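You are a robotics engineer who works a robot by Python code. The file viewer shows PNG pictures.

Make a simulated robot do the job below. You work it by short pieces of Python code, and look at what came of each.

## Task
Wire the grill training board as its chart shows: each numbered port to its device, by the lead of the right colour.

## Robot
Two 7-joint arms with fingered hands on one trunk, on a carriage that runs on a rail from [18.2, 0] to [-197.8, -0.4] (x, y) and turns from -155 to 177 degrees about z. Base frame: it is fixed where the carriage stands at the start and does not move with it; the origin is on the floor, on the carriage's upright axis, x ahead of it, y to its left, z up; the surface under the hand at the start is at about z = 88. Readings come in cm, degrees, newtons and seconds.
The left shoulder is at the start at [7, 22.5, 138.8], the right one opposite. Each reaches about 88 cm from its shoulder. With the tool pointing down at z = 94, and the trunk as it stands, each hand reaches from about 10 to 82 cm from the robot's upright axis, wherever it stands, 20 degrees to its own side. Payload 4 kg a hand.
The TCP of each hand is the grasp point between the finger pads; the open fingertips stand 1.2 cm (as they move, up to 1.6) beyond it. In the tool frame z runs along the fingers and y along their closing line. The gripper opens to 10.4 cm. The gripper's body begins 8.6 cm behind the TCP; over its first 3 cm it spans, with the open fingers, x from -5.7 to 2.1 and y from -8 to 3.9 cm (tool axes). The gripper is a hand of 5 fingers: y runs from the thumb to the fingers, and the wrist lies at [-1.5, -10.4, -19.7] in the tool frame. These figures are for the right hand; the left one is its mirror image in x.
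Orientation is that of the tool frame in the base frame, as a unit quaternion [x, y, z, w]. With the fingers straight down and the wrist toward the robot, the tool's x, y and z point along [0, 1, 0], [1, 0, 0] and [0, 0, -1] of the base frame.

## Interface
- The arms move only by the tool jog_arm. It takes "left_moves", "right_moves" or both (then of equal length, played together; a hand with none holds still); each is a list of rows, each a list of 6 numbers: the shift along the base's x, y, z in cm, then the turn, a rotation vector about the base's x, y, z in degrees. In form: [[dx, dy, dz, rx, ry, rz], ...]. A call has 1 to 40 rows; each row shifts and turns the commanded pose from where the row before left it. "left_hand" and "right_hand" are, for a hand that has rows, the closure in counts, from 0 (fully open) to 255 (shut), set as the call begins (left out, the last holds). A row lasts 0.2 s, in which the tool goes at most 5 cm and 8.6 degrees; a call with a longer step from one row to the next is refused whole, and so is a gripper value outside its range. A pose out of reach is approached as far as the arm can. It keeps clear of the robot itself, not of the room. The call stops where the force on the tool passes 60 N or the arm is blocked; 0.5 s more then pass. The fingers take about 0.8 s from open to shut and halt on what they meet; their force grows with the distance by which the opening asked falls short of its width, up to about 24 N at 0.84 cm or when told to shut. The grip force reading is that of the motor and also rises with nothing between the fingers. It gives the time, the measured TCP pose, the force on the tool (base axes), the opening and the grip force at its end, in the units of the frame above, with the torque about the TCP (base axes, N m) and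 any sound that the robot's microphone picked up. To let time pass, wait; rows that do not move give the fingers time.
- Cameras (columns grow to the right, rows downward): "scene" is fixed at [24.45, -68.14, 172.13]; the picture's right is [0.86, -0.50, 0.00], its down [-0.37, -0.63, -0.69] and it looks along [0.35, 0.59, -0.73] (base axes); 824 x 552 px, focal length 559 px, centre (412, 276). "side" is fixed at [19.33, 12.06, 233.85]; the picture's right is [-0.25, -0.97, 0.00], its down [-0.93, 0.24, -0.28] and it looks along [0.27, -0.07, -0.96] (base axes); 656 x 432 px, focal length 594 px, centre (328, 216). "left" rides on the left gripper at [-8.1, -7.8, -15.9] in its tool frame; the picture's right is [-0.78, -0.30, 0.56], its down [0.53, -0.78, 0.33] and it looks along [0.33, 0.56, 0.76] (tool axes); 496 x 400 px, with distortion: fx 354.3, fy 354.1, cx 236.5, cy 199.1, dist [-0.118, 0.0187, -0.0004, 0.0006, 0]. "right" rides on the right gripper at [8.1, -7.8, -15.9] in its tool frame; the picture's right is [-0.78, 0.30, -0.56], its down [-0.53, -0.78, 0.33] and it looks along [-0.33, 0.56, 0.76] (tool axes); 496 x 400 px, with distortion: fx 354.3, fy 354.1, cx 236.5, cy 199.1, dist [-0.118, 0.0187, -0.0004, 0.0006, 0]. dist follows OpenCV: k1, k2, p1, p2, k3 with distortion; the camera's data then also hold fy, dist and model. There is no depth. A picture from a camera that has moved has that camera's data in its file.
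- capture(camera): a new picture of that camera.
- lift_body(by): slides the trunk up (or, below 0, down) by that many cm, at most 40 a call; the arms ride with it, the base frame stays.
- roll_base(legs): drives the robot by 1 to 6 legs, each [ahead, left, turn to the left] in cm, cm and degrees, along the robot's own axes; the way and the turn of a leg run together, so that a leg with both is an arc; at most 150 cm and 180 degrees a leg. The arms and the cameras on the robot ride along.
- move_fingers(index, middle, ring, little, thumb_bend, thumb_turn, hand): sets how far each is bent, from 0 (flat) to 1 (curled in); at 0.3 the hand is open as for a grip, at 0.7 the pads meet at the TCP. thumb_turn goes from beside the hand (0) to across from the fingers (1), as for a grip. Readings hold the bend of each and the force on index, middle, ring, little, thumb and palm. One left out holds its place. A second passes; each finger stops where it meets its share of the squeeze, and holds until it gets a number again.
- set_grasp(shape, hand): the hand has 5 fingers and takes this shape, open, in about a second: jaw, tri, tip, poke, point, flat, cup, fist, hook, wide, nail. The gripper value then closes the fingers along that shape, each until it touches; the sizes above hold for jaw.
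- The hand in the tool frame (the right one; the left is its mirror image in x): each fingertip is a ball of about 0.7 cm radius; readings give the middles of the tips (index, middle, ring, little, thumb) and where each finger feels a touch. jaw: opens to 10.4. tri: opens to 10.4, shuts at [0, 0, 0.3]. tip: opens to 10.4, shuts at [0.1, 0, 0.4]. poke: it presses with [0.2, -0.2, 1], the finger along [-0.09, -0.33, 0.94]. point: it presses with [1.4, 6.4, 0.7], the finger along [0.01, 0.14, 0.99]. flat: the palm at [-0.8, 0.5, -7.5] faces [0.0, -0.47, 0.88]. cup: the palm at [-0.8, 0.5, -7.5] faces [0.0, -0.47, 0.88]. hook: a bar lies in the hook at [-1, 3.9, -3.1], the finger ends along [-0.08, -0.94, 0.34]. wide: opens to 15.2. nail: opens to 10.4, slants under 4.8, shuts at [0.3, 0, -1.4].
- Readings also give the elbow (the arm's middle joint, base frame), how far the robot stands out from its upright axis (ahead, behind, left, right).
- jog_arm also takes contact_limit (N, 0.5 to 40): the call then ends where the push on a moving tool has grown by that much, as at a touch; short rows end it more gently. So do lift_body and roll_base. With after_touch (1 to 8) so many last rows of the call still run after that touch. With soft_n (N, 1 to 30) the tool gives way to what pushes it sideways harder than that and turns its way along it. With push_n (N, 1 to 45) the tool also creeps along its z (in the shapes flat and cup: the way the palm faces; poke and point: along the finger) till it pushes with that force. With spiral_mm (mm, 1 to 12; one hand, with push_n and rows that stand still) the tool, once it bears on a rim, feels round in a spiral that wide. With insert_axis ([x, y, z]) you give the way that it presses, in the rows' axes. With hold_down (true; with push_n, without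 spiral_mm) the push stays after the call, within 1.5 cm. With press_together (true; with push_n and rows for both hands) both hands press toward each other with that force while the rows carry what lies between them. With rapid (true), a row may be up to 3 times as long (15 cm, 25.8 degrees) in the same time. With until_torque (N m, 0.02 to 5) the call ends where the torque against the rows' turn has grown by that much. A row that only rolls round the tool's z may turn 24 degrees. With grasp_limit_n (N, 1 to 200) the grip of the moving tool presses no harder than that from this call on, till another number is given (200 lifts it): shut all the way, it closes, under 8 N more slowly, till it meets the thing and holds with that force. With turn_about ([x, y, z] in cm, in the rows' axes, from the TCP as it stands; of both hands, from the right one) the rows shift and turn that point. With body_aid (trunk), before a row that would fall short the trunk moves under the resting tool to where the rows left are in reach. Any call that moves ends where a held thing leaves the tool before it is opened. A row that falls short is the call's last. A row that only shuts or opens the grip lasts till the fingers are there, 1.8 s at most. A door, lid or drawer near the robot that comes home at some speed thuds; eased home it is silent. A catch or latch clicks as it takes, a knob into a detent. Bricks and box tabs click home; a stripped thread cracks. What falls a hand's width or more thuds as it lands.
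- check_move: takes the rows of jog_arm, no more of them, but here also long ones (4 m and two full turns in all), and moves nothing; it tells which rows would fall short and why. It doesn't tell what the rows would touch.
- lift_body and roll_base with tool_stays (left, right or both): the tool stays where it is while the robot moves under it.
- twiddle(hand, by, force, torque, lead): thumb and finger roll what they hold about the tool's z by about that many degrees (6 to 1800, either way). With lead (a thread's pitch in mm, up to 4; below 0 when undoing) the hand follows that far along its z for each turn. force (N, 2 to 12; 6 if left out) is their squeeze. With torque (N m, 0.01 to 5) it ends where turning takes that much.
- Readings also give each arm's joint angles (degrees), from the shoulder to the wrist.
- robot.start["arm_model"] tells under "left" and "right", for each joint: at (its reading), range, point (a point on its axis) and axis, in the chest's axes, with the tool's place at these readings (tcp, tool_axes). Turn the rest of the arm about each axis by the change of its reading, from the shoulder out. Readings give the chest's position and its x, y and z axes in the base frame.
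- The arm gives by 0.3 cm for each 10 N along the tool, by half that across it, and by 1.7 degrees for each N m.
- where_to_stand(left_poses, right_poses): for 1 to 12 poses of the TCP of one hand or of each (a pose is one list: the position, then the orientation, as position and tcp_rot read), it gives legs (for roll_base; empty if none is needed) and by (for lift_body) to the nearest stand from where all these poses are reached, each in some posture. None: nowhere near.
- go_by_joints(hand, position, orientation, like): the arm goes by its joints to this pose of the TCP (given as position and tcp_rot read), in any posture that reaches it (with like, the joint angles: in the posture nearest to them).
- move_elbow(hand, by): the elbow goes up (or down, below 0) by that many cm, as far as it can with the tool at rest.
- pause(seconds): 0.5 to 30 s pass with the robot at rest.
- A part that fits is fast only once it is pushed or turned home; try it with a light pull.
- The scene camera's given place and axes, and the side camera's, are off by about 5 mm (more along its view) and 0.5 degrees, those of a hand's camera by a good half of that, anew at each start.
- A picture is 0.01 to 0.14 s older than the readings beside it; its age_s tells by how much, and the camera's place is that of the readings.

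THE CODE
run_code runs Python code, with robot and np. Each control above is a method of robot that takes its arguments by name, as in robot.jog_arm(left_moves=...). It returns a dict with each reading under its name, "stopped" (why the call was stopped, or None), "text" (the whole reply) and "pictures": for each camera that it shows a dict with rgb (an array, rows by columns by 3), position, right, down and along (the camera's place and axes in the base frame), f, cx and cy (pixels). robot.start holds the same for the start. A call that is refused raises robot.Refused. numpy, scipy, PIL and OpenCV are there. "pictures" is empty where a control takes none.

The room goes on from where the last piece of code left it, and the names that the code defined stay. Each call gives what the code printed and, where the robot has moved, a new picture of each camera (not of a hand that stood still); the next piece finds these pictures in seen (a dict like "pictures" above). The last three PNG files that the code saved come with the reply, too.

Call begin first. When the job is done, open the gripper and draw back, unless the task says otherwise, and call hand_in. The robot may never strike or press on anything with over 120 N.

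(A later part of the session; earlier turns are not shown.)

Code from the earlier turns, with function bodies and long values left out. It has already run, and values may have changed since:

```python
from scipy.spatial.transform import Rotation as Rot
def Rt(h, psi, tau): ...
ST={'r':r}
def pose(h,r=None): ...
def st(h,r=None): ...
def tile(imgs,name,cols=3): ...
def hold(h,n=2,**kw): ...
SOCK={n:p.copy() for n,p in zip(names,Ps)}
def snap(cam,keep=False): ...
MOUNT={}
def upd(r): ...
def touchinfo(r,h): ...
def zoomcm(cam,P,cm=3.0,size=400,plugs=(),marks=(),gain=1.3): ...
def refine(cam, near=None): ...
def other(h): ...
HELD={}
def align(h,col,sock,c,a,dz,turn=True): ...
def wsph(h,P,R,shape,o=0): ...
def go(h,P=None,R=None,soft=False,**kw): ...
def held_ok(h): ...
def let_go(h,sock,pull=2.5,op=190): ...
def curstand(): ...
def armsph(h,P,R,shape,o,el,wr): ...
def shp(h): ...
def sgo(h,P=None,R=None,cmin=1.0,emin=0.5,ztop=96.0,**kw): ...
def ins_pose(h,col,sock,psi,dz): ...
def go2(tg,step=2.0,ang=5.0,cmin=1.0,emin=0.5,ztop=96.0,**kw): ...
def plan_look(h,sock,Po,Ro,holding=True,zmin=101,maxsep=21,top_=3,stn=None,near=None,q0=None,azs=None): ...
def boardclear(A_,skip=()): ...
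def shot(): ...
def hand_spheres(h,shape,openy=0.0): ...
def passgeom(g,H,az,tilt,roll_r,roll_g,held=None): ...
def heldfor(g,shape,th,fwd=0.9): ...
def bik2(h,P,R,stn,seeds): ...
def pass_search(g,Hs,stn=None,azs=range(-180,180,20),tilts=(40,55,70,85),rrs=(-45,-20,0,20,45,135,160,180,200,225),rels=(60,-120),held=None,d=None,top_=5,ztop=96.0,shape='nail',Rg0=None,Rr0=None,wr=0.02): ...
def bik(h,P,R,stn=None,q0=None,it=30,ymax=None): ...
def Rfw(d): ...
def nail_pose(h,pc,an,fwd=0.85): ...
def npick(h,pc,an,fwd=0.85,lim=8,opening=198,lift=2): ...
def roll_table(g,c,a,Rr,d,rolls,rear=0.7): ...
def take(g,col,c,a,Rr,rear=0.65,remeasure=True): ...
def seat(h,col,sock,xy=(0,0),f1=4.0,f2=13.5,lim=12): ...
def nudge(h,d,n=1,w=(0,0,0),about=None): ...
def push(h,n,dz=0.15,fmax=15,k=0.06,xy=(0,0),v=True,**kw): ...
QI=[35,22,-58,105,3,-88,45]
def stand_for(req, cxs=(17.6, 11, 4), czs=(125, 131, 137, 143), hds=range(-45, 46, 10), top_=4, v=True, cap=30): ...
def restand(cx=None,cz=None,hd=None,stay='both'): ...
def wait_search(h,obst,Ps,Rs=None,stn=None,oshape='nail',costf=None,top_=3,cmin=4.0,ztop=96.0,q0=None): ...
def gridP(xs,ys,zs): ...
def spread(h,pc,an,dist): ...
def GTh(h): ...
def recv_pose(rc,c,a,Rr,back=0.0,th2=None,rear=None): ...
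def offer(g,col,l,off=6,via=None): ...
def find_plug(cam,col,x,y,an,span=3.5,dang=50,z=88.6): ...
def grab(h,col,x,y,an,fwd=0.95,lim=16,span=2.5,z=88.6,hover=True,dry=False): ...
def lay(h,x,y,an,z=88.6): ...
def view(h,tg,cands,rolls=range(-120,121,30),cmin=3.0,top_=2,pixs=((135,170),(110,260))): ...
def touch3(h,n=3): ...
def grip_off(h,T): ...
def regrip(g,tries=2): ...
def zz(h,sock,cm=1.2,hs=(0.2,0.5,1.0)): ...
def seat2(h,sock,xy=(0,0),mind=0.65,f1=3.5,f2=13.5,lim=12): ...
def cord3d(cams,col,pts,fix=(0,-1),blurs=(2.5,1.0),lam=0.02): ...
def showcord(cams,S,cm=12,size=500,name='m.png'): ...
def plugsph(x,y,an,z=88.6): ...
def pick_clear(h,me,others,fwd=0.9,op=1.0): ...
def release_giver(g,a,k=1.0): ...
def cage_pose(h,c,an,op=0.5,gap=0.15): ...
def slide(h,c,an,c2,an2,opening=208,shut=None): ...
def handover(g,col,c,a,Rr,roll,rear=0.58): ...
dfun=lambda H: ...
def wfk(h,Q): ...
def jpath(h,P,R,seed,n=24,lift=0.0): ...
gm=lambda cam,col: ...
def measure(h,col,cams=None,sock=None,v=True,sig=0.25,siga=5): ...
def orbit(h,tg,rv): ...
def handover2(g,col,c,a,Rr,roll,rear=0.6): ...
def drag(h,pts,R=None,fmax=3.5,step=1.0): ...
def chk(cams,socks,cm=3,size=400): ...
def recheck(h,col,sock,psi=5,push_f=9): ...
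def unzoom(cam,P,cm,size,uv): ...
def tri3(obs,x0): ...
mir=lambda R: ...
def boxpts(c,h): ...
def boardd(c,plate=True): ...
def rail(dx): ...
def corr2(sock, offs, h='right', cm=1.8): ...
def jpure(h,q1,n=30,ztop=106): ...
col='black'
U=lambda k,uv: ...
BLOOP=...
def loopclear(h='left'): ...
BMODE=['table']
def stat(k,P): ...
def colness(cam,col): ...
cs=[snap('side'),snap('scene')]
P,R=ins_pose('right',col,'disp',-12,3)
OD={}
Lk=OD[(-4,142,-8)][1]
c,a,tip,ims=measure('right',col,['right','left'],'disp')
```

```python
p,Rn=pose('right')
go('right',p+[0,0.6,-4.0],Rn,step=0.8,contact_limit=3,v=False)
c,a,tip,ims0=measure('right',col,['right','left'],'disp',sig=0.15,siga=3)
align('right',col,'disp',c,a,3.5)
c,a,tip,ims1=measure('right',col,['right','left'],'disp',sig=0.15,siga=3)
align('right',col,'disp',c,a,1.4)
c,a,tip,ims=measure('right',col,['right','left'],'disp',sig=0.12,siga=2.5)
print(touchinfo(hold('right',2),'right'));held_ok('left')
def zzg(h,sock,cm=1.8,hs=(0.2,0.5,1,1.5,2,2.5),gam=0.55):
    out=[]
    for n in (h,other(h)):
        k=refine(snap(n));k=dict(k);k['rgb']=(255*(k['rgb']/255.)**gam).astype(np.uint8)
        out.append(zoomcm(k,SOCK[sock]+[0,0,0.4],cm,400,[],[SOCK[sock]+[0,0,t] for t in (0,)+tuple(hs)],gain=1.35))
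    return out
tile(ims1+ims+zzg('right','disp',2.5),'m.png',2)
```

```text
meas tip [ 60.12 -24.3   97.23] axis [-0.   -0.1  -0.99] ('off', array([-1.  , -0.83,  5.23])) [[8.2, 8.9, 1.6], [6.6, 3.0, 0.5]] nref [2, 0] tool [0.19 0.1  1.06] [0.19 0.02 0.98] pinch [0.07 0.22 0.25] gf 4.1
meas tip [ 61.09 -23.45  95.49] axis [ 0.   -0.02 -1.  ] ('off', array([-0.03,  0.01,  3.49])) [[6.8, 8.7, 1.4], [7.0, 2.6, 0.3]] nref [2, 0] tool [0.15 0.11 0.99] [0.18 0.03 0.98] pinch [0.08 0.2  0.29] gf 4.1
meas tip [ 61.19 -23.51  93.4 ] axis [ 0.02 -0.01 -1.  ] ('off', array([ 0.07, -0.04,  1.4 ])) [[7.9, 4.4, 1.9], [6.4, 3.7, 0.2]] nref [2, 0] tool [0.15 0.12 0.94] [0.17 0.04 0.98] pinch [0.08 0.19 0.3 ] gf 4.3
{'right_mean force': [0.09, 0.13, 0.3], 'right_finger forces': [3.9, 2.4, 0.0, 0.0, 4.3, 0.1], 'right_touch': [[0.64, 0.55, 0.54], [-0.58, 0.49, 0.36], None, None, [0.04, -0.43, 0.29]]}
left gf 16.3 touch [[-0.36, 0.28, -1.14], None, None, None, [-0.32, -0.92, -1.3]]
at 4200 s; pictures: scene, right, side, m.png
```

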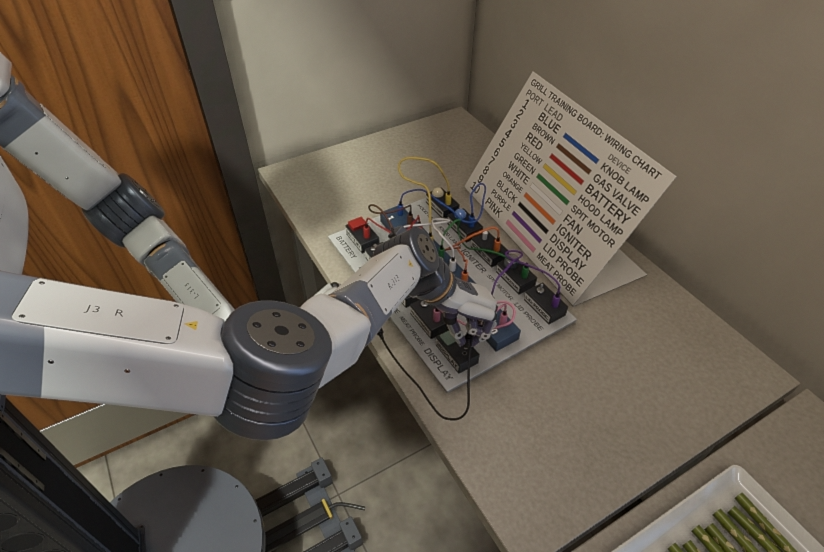

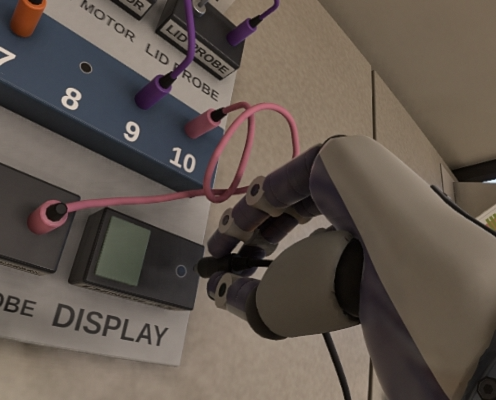

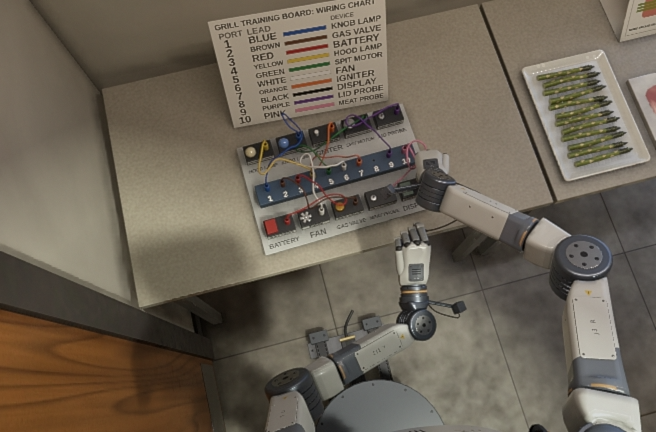

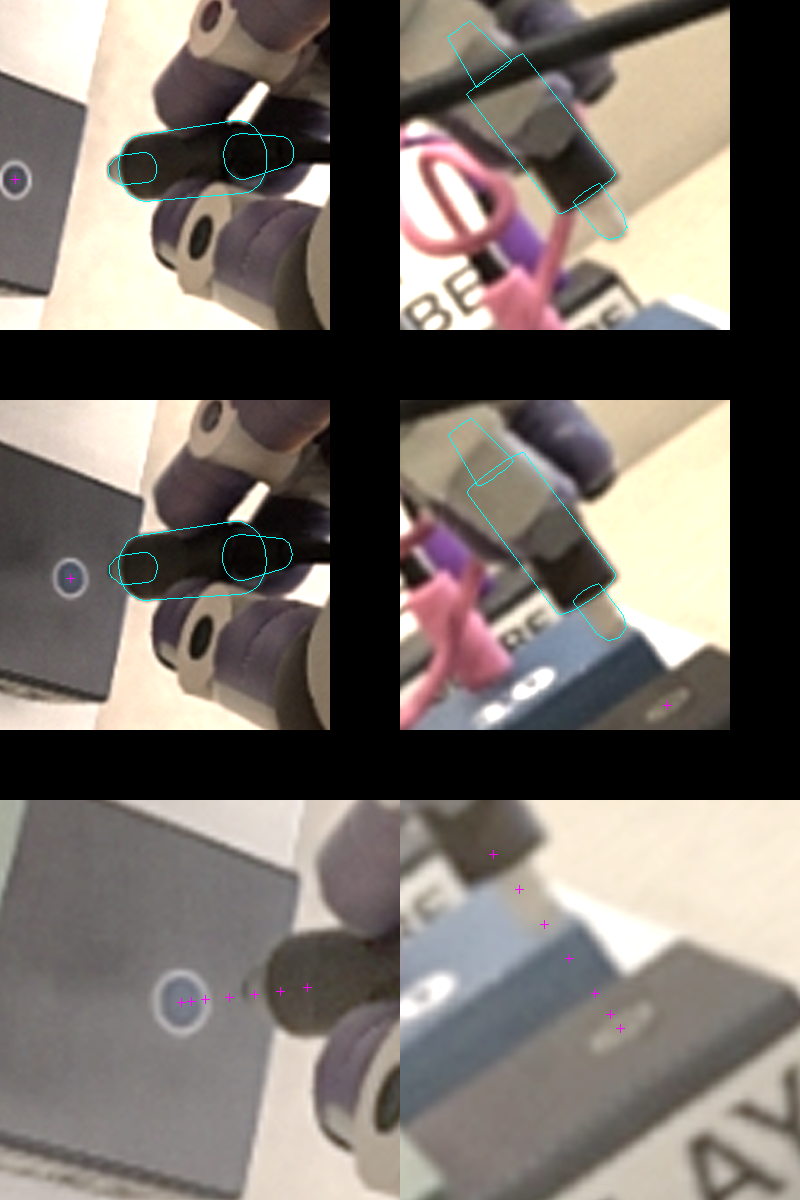

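```python
align('right',col,'disp',c,a,0.4);st('right')
tile(zzg('right','disp',1.5),'m.png',2)
```

```text
right p [ 61.11 -23.46  95.49] z [-0.08 -0.16 -0.98] y [ 0.98 -0.21 -0.05] F [-0.7, 0.5, -1.0] w 0.23 gf 4.5 q [66.0, 17.8, -96.2, 60.0, 37.3, -56.2, 65.2] elb [27.68, -36.48, 128.56] stop: None
at 4201 s; pictures: scene, right, side, m.png
```

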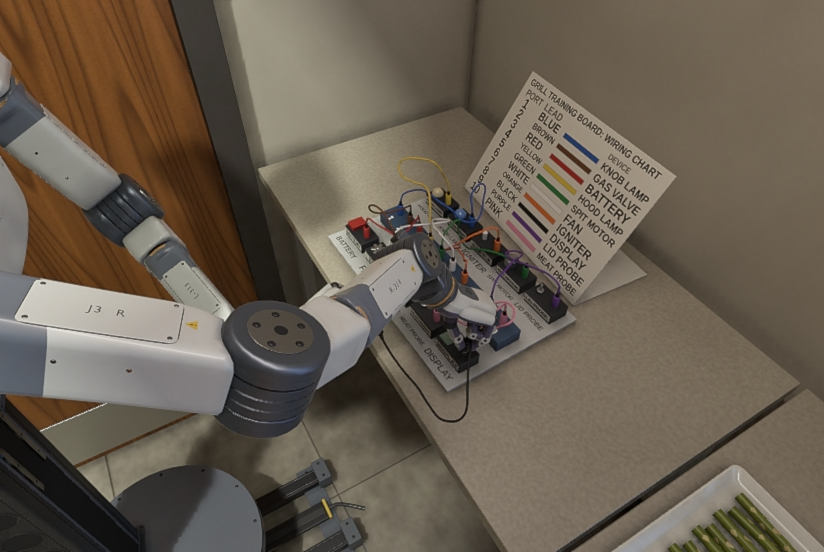

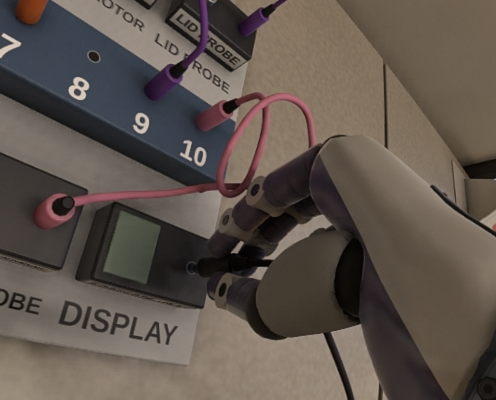

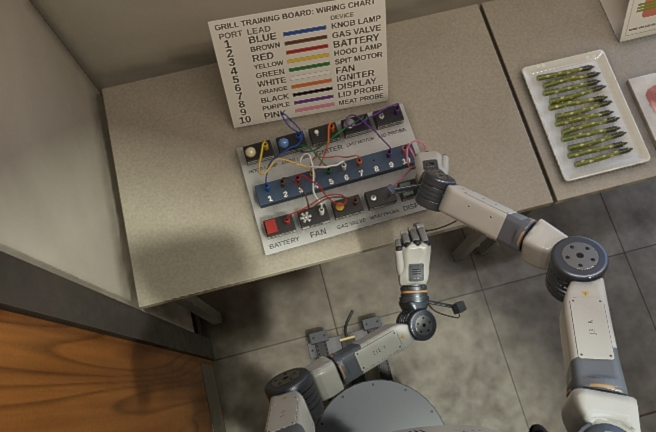

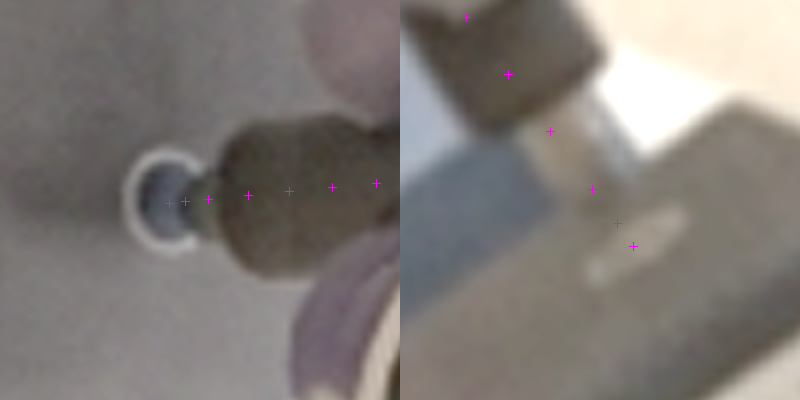

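```python
s=seat2('right','disp',mind=0.55,f2=14.5)
tile(zzg('right','disp',2.5,(0.5,1,2,3)),'m.png',2);held_ok('left')
```

```text
entered 0.69 {'right_mean force': [0.56, -0.31, 4.65], 'right_finger forces': [4.7, 3.6, 0.0, 0.1, 6.5, 0.1], 'right_touch': [[0.63, 0.58, 0.49], [-0.38, 0.45, 0.35], None, None, [0.02, -0.37, 0.34]]}
0 [ 61.15 -23.43  94.73] F [0.44 0.07 5.32] ff [7.8, 6.9, 11.9] ty [0.62, 0.43, -0.41]
1 [ 61.27 -23.41  94.73] F [0.31 0.16 7.32] ff [7.9, 7.0, 12.4] ty [0.56, 0.47, -0.41]
2 [ 61.3  -23.41  94.68] F [0.14 0.56 8.82] ff [7.9, 7.3, 12.9] ty [0.61, 0.43, -0.39]
3 [ 61.26 -23.33  94.62] F [ 0.18 -0.38 10.3 ] ff [7.8, 7.4, 13.2] ty [0.59, 0.38, -0.4]
4 [ 61.31 -23.34  94.57] F [-0.11  0.34 12.41] ff [7.9, 7.7, 14.2] ty [0.62, 0.38, -0.42]
5 [ 61.18 -23.37  94.54] F [-1.18  0.56 13.67] ff [7.8, 7.8, 14.4] ty [0.6, 0.38, -0.43]
  >> heard: snap
6 [ 61.08 -23.52  94.18] F [-0.11  0.47 10.67] ff [8.5, 7.8, 13.4] ty [0.58, 0.46, -0.36]
snap travel 1.31
left gf 16.1 touch [[-0.15, 0.19, -0.97], None, None, None, [-0.17, -0.89, -1.3]]
at 4216 s; pictures: scene, right, side, m.png
```

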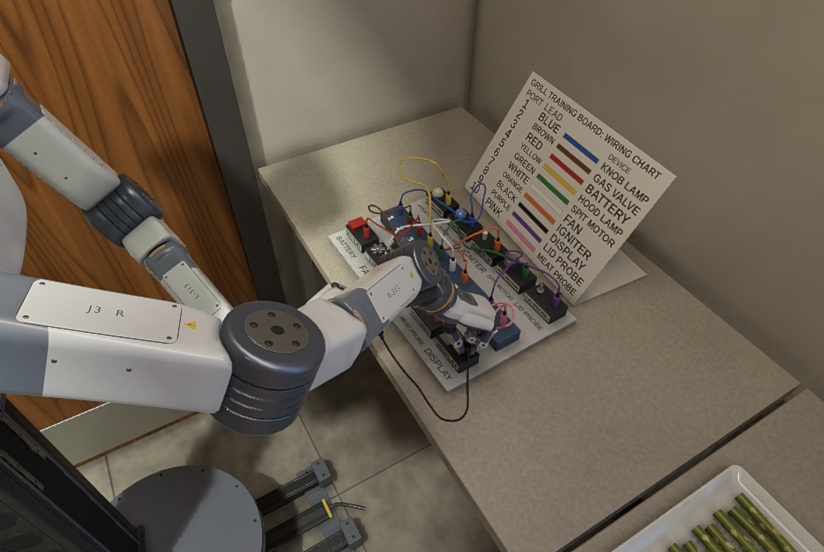

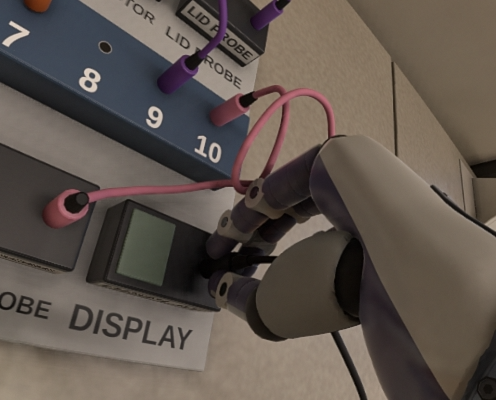

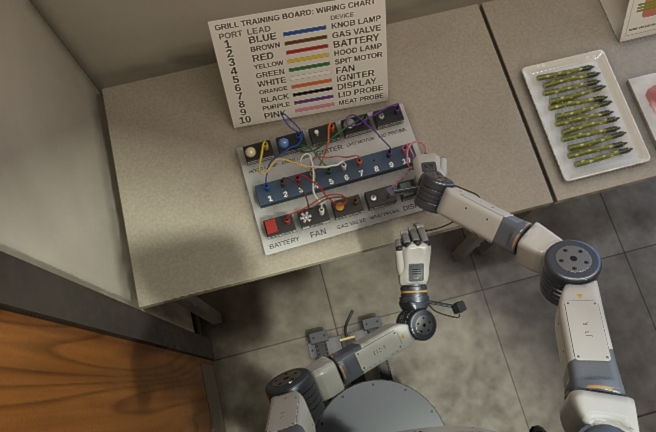

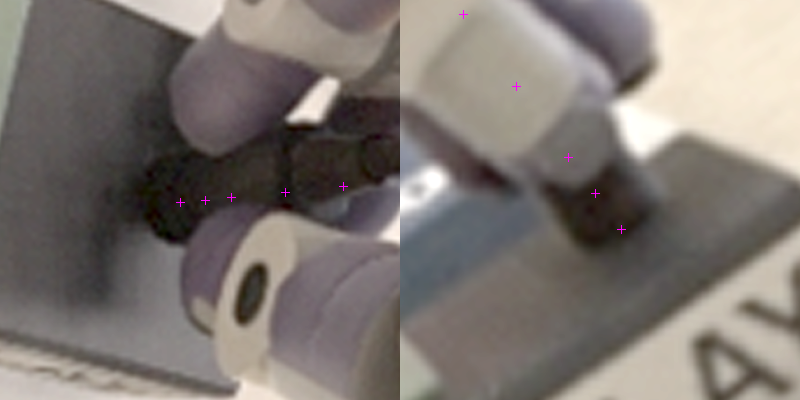

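```python
ok=let_go('right','disp',op=198);print(ok)
if ok:
    p=pose('right')[0]
    print(drag('right',[p+[-1.0,0.3,2.0],p+[-1.5,0.5,5],p+[-2,0.5,12]],fmax=2.5,step=1.0));held_ok('left')
    c,a,tip,ims=measure('left',col,['left'],sig=0.12,siga=3);tile(ims,'m.png')
    Hs=gridP((50,54),(-18,-14,-10),(106,))
    for stn in[(-4,142,-8),(0,141.5,-5),(0,141.5,-10)]:
        print(stn);out=pass_search('left',Hs,stn=stn,azs=range(-86,-45,10),tilts=(45,),rrs=(15,30,45),rels=(-127,),d=(-0.2,-0.9,-0.4),Rg0=pose('left')[1],Rr0=pose('right')[1],top_=5,ztop=97)
```

```text
pull [-0.11, 0.9, -4.06] rose 0.10 gf 12.6
open 2.49 [0.1, 0.0, 0.1, 0.1, 0.1, 0.0]
[ 60.94 -23.49  98.45] None
True
[ 59.86 -23.14 100.52] [0.06, 0.19, 0.25]
[ 59.39 -23.01 103.54] [-0.08, -0.02, -0.1]
[ 58.94 -22.97 110.56] [-0.03, 0.05, 0.53]
True
left gf 15.7 touch [[-0.23, 0.23, -0.97], None, None, None, [-0.33, -0.83, -1.22]]
meas tip [ 48.25 -14.95 100.98] axis [0.19 0.97 0.14]  [[7.7, 6.3, 3.2]] nref [0] tool [-1.26 -0.4  -1.13] [ 1.    0.06 -0.03] pinch [-0.24 -0.37 -1.16] gf 15.6
(-4, 142, -8)
2.7 (array([ 50., -18., 106.]), -56, 45, 45, 172) marg 31 env 6.5 ley 24 cord -23 far 2.8 rot 94 44 [ 48.  14. -61.  69.  81. -47.  21.] [  3.  21. -22. 113.  10. -40.  24.]
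2.7 (array([ 50., -14., 106.]), -56, 45, 45, 172) marg 31 env 6.5 ley 27 cord -23 far 2.8 rot 94 44 [ 46.  19. -59.  73.  83. -49.  19.] [  4.  16. -25. 113.   3. -42.  27.]
2.7 (array([ 50., -10., 106.]), -56, 45, 45, 172) marg 32 env 6.5 ley 30 cord -23 far 2.8 rot 94 44 [ 44.  24. -57.  77.  85. -50.  17.] [  5.  12. -30. 112.  -5. -43.  31.]
2.7 (array([ 54., -18., 106.]), -56, 45, 45, 172) marg 32 env 6.3 ley 21 cord -23 far 2.8 rot 94 44 [ 52.   9. -59.  56.  87. -50.  12.] [ 10.  19. -23. 106.  12. -39.  22.]
2.7 (array([ 54., -14., 106.]), -56, 45, 45, 172) marg 38 env 6.3 ley 25 cord -23 far 2.8 rot 94 44 [ 50.  15. -57.  62.  88. -52.  11.] [ 10.  15. -26. 106.   5. -41.  26.]
(0, 141.5, -5)
2.7 (array([ 54., -18., 106.]), -56, 45, 45, 172) marg 28 env 6.3 ley 23 cord -23 far 2.8 rot 94 44 [ 50.  10. -62.  66.  82. -48.  19.] [  0.  23. -18. 116.  10. -40.  26.]
2.7 (array([ 54., -14., 106.]), -56, 45, 45, 172) marg 28 env 6.3 ley 27 cord -23 far 2.8 rot 94 44 [ 48.  15. -60.  70.  84. -50.  18.] [  2.  18. -23. 116.   2. -43.  29.]
2.7 (array([ 54., -10., 106.]), -56, 45, 45, 172) marg 29 env 6.3 ley 30 cord -23 far 2.8 rot 94 44 [ 46.  20. -58.  74.  85. -52.  16.] [  3.  14. -27. 115.  -5. -45.  32.]
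2.8 (array([ 54., -18., 106.]), -46, 45, 45, 172) marg 27 env 6.3 ley 21 cord -15 far 2.8 rot 99 40 [ 53.   5. -60.  55.  91. -57.   3.] [ -1.  17. -20. 117.  -8. -45.  37.]
2.8 (array([ 54., -14., 106.]), -46, 45, 45, 172) marg 28 env 6.3 ley 24 cord -15 far 2.8 rot 99 40 [ 51.  11. -59.  61.  91. -58.   3.] [  0.  13. -25. 116. -16. -48.  41.]
(0, 141.5, -10)
2.7 (array([ 50., -18., 106.]), -56, 45, 45, 172) marg 25 env 6.5 ley 27 cord -23 far 2.8 rot 94 44 [ 45.  20. -63.  82.  74. -45.  32.] [ -1.  22. -22. 119.   9. -41.  24.]
2.7 (array([ 50., -14., 106.]), -56, 45, 45, 172) marg 25 env 6.5 ley 30 cord -23 far 2.8 rot 94 44 [ 43.  25. -60.  86.  77. -47.  29.] [ -1.  17. -27. 119.   1. -43.  28.]
2.7 (array([ 50., -10., 106.]), -56, 45, 45, 172) marg 26 env 6.5 ley 23 cord -23 far 2.8 rot 94 44 [ 22.  10. -22.  89.  58. -74.  14.] [  0.  13. -32. 118.  -7. -45.  31.]
2.7 (array([ 54., -18., 106.]), -56, 45, 45, 172) marg 32 env 6.3 ley 25 cord -23 far 2.8 rot 94 44 [ 48.  17. -60.  72.  81. -47.  23.] [  5.  20. -23. 112.  11. -41.  23.]
2.7 (array([ 54., -14., 106.]), -56, 45, 45, 172) marg 32 env 6.3 ley 28 cord -23 far 2.8 rot 94 44 [ 45.  22. -58.  76.  82. -49.  22.] [  6.  15. -27. 112.   3. -42.  26.]
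at 4235 s; pictures: scene, right, side, m.png
```

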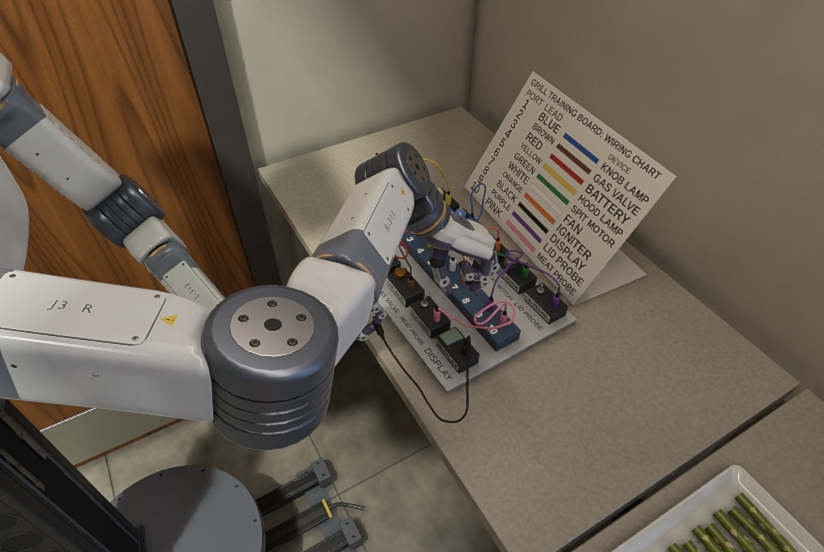

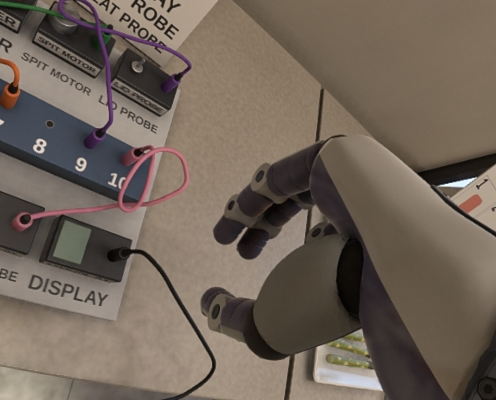

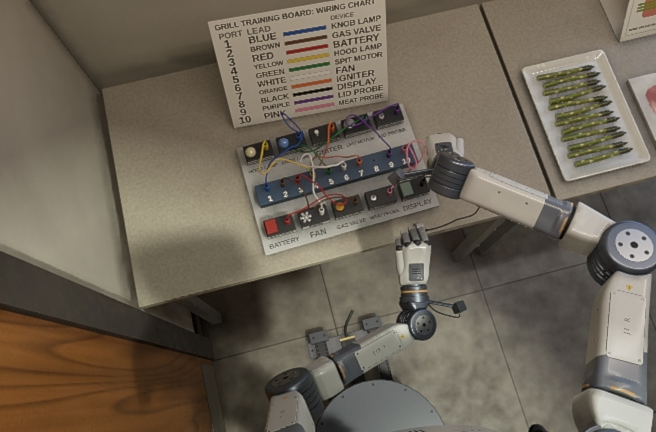

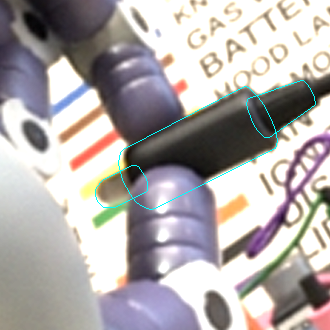

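```python
l2=(np.array([53.5,-16,106.]),-66,45,31,158)
a,Pg,Rg,Pr,Rr=passgeom('left',*l2)
def lc_pose(h,P,R):
    k=bik(h,P,R,it=30);S_,r_=armsph(h,P,R,shp(h),1.0,k['el'][0],k['wr'][0]);return round(float((np.linalg.norm(S_[:,None]-BLOOP[None],axis=2)-r_[:,None]).min()),1),round(k['marg'][0])
print(lc_pose('left',Pg,Rg),lc_pose('left',Pg+4*a-6*Rg[:,2],Rg),bik('right',[Pr,Pr-11*Rr[:,2]],[Rr,Rr])['marg'])
sgo('right',Pr-11*Rr[:,2]+[5,-6,0],Rr,v=False)
go2({'left':(Pg,Rg),'right':(Pr-11*Rr[:,2],Rr)},step=1.5,ang=4);print(loopclear())
c,a,Rr=offer('left',col,l2)
```

```text
(6.9, 36) (4.3, 37) [39.38 23.04]
path: hands 10.7 (end 12.8) | right marg 35 ely -41 env [21.2 13.2 33.  64.2]
path: hands 7.5 (end 8.2) | left marg 26 ely 27 env [10.8  6.9 31.2 18.4] | right marg 23 ely -53 env [26.5 19.  40.7 67.4]
left p [ 53.39 -15.84 104.18] z [-0.62 -0.47 -0.63] y [ 0.76 -0.58 -0.31] F [-0.4, 0.4, -0.4] w 0.3 gf 16.2 q [56.2, 11.5, -65.5, 53.8, 94.2, -55.0, 16.6] elb [34.99, 22.02, 124.28] stop: None
right p [ 49.12 -20.03 116.34] z [ 0.35  0.32 -0.88] y [ 0.93 -0.02  0.36] F [0.2, -0.4, -0.7] w 2.48 gf 0.0 q [60.3, 56.1, -79.5, 121.1, 16.8, -45.0, 84.0] elb [13.16, -53.02, 132.0] stop: None
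6.8
path: hands 8.4 (end 8.4) | left marg 34 ely 22 env [14.8  8.8 31.1 23.6]
left p [ 53.28 -15.96 104.43] z [-0.62 -0.47 -0.64] y [ 0.76 -0.58 -0.31] F [-0.1, -0.4, 0.7] w 0.3 gf 16.3 q [56.2, 11.6, -65.6, 54.1, 94.0, -54.9, 16.9] elb [34.8, 21.85, 124.05] stop: None
left gf 16.2 touch [[-0.2, 0.13, -1.0], None, None, None, [-0.37, -0.94, -1.29]]
path: hands 4.3 (end 4.3) | right marg 23 ely -51 env [22.1 15.8 41.3 65.8]
right p [ 50.98 -18.55 111.88] z [ 0.35  0.32 -0.88] y [ 0.93 -0.01  0.36] F [-0.1, -0.2, -0.6] w 3.01 gf 0.1 q [56.9, 50.8, -81.2, 114.2, 10.2, -42.6, 86.7] elb [14.7, -50.96, 129.71] stop: None
meas tip [ 54.09 -14.39 104.53] axis [ 0.34  0.77 -0.54]  [[9.1, 7.1, 3.3], [5.8, 2.7, 2.7]] nref [1, 0] tool [-1.25 -0.31 -0.73] [ 0.97 -0.02 -0.22] pinch [-0.27 -0.32 -1.09] gf 16.0
c [ 53.32 -16.12 105.75] cord [-0.22 -0.96 -0.19] 2.1 angle to rear 45
-20 clr 0.07 cord -27 116 marg 47 | -10 clr 0.17 cord -19 115 marg 44 | 0 clr 0.27 cord -12 114 marg 42 | 10 clr 0.28 cord -4 113 marg 40 | 20 clr 0.12 cord 4 113 marg 40 |
at 4247 s; pictures: scene, right, left, side, m.png
```

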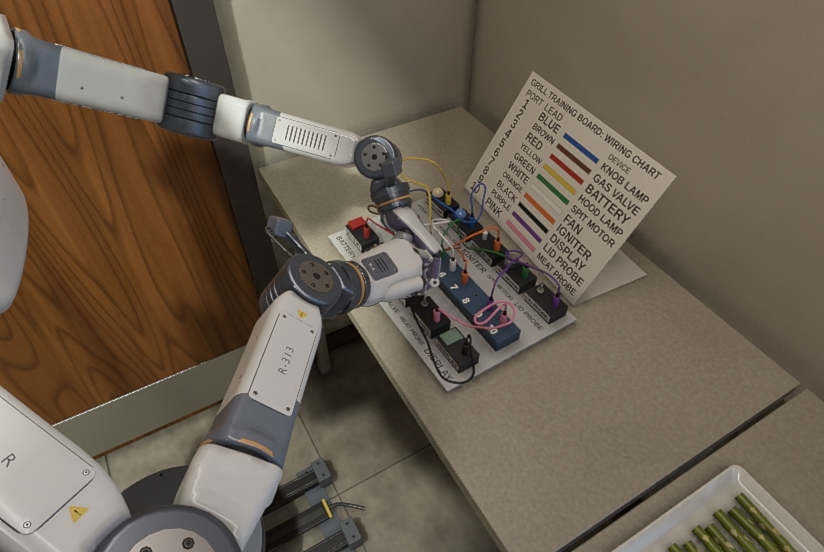

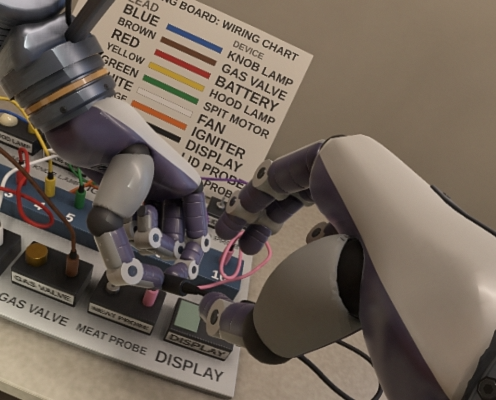

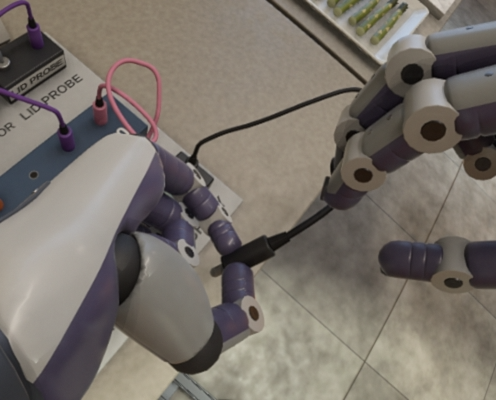

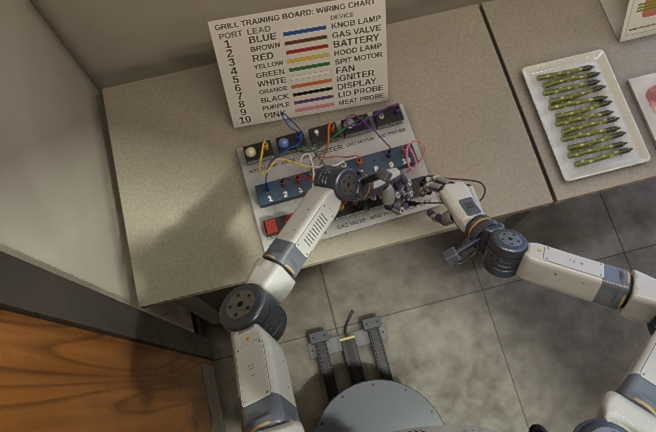

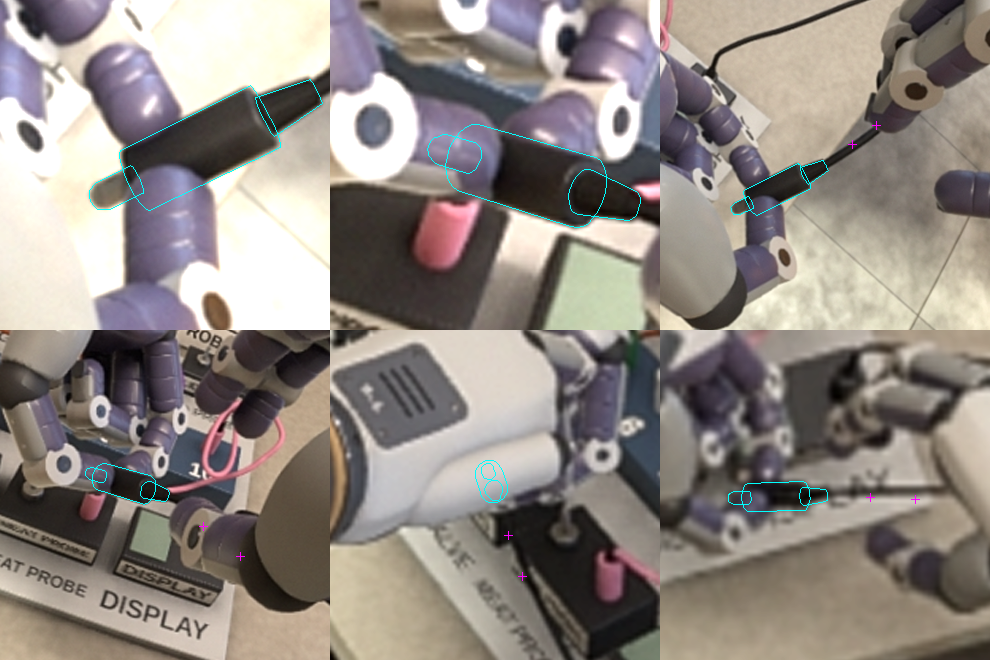

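```python
ok,c,a=handover('left',col,c,a,Rr,7,rear=0.54)
```

```text
path: hands 4.6 (end 5.0) | right marg 30 ely -51 env [20.3 17.8 40.2 66.1]
meas tip [ 54.11 -14.38 104.59] axis [ 0.35  0.76 -0.54]  [[7.6, 6.8, 3.3], [4.2, 3.4, 2.0]] nref [1, 0] tool [-1.27 -0.34 -0.78] [ 0.97 -0.01 -0.23] pinch [-0.25 -0.36 -1.09] gf 16.2
moved [-0.01  0.01  0.06]
clr 0.31
closed [2.8, 2.3, 0.1, 0.1, 3.3, 0.0] [[0.59, 0.51, 0.63], [-0.51, 0.31, 0.21], None, None, [0.11, -0.61, 0.32]] giver [18.1, 0.1, 0.0, 0.0, 17.7, 0.0] [[-0.19, 0.19, -1.05], None, None, None, [-0.3, -0.92, -1.12]]
touch [[0.57, 0.55, 0.59], [-0.52, 0.31, 0.18], [0.12, -0.6, 0.31]] centre [-0.01  0.02] mid-index -0.25
True True
[('meat_p', 6.97), ('gas_p', 7.48), ('gas_p', 9.26)] [14.1, 14.9, 16.6]
released 3.8 [2.2, 2.1, 0.0, 0.0, 4.0, 0.0] [[0.65, 0.56, 0.56], [-0.45, 0.32, 0.16], None, None, [0.06, -0.65, 0.3]]
held 4.5 [2.1, 2.0, 0.0, 0.1, 3.9, 0.0] [[0.61, 0.44, 0.61], [-0.46, 0.35, 0.17], None, None, [0.04, -0.6, 0.33]]
meas tip [ 54.08 -14.44 104.18] axis [ 0.37  0.72 -0.59]  [[10.9, 6.9, 0.0], [8.5, 2.1, 1.1]] nref [1, 0] tool [ 0.06 -0.06  0.99] [0.31 0.   0.95] pinch [ 0.08 -0.01  0.3 ] gf 3.8
at 4263 s; pictures: scene, right, left, side, m.png
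```

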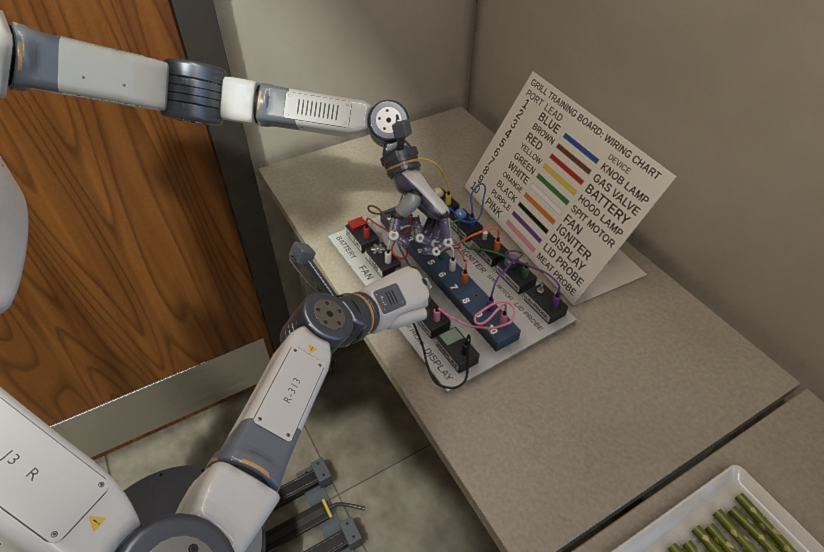

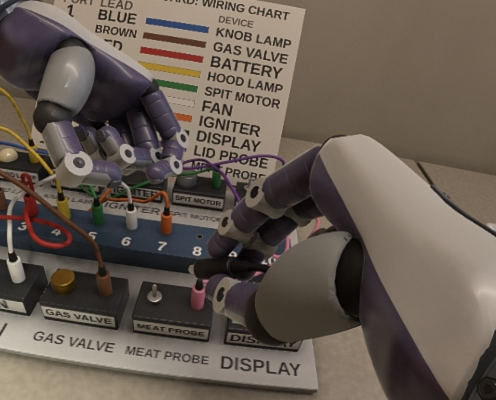

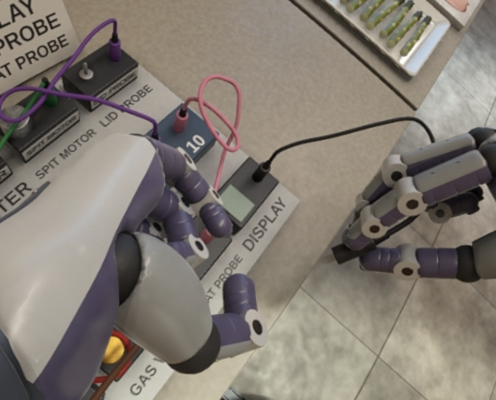

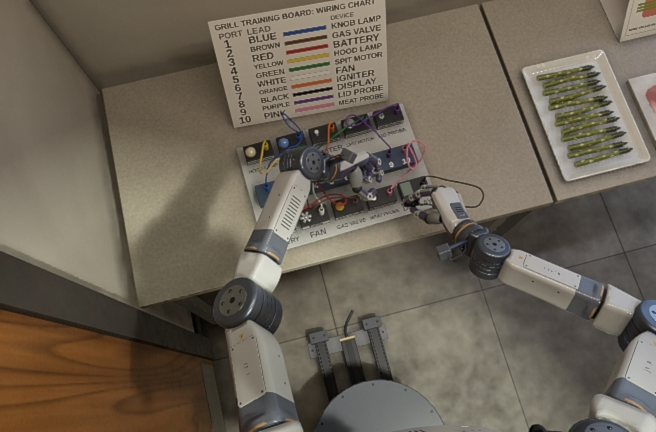

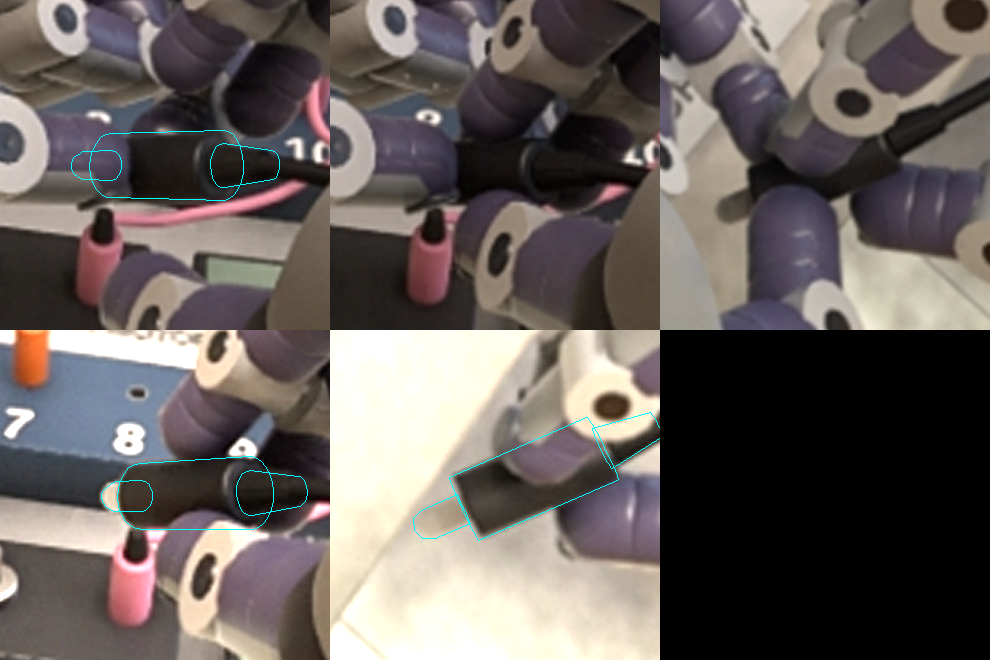

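```python
hold('right',4,right_hand=255,grasp_limit_n=7);held_ok('right');print(ST['r']['right_finger forces'])
P,R=ins_pose('right',col,'p8',3,3)
stand_for([('right',P,R),('right',P+[0,0,8],R)],cxs=(8,4,0,-4),czs=(139,142),hds=range(-20,21,5),cap=45)
stn=(3,142,2);print(bik('right',P,R,stn,QI)['marg'])
o=plan_look('left','p8',P,R,stn=stn,holding=False,top_=0,azs=range(-205,-139,10),zmin=99,q0=QI)
Rn=pose('left')[1]
for x in o[:16]:
    cp=x[1]+x[2]@MOUNT['left'][0]
    print('%.1f'%x[0],x[1].round(1),x[3],'sin %.2f occ %.1f env %.1f clr %.1f'%x[4:8],'cam',cp.round(),'rot %.0f'%np.degrees(Rot.from_matrix(x[2]@Rn.T).magnitude()),x[8].round(),bik('left',x[1],x[2],stn,x[8])['el'][0].round(),lc_pose('left',x[1],x[2]))
```

```text
right gf 4.9 touch [[0.66, 0.38, 0.5], [-0.49, 0.27, 0.16], None, None, [0.11, -0.68, 0.36]]
[2.9, 2.9, 0.1, 0.0, 5.3, 0.1]
[ -4. 142.  10.] [45. 41.]
[ -4. 142.  15.] [49. 39.]
[ -4. 139.   5.] [39. 40.]
[ -4. 142.  20.] [48. 38.]
[39.48]
5.0 [ 57.6  -8.7 100.3] (32, -185, 12, -30) sin 0.88 occ 3.8 env 2.1 clr 4.7 cam [ 39. -16.  99.] rot 105 [ 24.   1. -79.  69. -80. -67.  98.] [ 23.  22. 111.] (5.6, 27)
5.3 [53.3 -8.1 99.4] (36, -185, 12, 0) sin 0.88 occ 3.8 env 3.9 clr 4.4 cam [ 35. -16. 100.] rot 101 [ 26.   2. -83.  82. -56. -75.  61.] [ 23.  22. 111.] (7.9, 33)
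5.3 [ 53.7  -9.1 101.1] (36, -185, 12, -30) sin 0.88 occ 3.8 env 4.5 clr 5.0 cam [ 35. -16. 100.] rot 105 [ 21.   3. -80.  76. -81. -70.  94.] [ 21.  23. 110.] (8.9, 30)
5.5 [ 58.5  -7.1 100.4] (32, -185, 28, -60) sin 0.77 occ 2.9 env 2.5 clr 3.7 cam [ 42. -16. 108.] rot 92 [ 20.  -0. -67.  77. -67. -68. 109.] [ 21.  21. 110.] (2.9, 27)
5.5 [ 54.6  -5.6 100.3] (36, -175, 12, -30) sin 0.83 occ 3.8 env 3.2 clr 7.1 cam [ 35. -10. 100.] rot 100 [ 17.  11. -73.  81. -90. -58. 109.] [ 20.  28. 110.] (6.2, 29)
5.6 [ 54.9  -8.4 102.9] (36, -175, 12, 0) sin 0.83 occ 3.8 env 5.4 clr 3.5 cam [ 35. -10. 100.] rot 108 [ 28.  13. -83.  89. -70. -55.  71.] [ 24.  29. 112.] (7.9, 40)
5.7 [ 53.7  -7.5 100.1] (36, -185, 20, -60) sin 0.83 occ 3.4 env 3.9 clr 6.5 cam [ 37. -16. 105.] rot 98 [ 14.  -0. -71.  76. -81. -72. 117.] [ 18.  21. 109.] (7.0, 23)
5.8 [ 55.4  -5.  101. ] (36, -175, 20, 0) sin 0.77 occ 3.4 env 3.9 clr 3.7 cam [ 37. -10. 105.] rot 90 [ 29.  13. -78.  95. -41. -63.  56.] [ 25.  29. 113.] (5.3, 45)
5.8 [54.7 -4.5 99. ] (36, -175, 20, -60) sin 0.77 occ 3.4 env 2.7 clr 7.1 cam [ 37. -10. 105.] rot 93 [ 10.   6. -63.  80. -87. -58. 128.] [ 16.  25. 109.] (4.5, 21)
5.8 [ 55.8  -5.7 102.5] (36, -175, 20, -30) sin 0.77 occ 3.4 env 4.7 clr 4.2 cam [ 37. -10. 105.] rot 93 [ 19.  12. -70.  90. -73. -53.  93.] [ 20.  29. 110.] (5.1, 35)
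5.9 [ 54.9  -7.4 102.3] (36, -185, 28, -60) sin 0.77 occ 2.9 env 5.0 clr 3.5 cam [ 39. -16. 110.] rot 92 [ 17.   1. -69.  85. -68. -72. 104.] [ 19.  22. 109.] (6.4, 29)
5.9 [ 56.1  -4.9 102.3] (36, -165, 12, 0) sin 0.77 occ 3.9 env 4.4 clr 4.5 cam [ 36.  -4. 100.] rot 104 [ 22.  20. -71.  90. -86. -37.  90.] [ 21.  33. 112.] (5.4, 15)
6.0 [ 56.2  -3.8 101.1] (36, -165, 12, 30) sin 0.77 occ 3.9 env 3.8 clr 4.9 cam [ 36.  -4. 100.] rot 109 [ 34.  19. -84.  95. -47. -53.  43.] [ 27.  33. 115.] (4.9, 50)
6.0 [ 58.7 -11.6 102.8] (32, -165, 12, 90) sin 0.77 occ 3.9 env 3.9 clr 3.1 cam [40. -5. 99.] rot 152 [  48.    1. -100.   80.  -28.  -64.  -11.] [ 33.  23. 118.] (6.9, 31)
6.1 [ 52.7 -10.5  99.2] (36, -195, 20, -30) sin 0.89 occ 3.5 env 4.1 clr 3.0 cam [ 38. -22. 105.] rot 92 [ 23.  -7. -77.  76. -55. -83.  79.] [ 22.  17. 111.] (9.0, 25)
6.1 [55.  -4.8 99.9] (36, -175, 28, -30) sin 0.69 occ 2.9 env 3.4 clr 4.7 cam [ 39. -11. 110.] rot 75 [ 21.  12. -67.  97. -38. -61.  74.] [ 22.  28. 111.] (3.6, 45)
at 4264 s; pictures: scene, side
```

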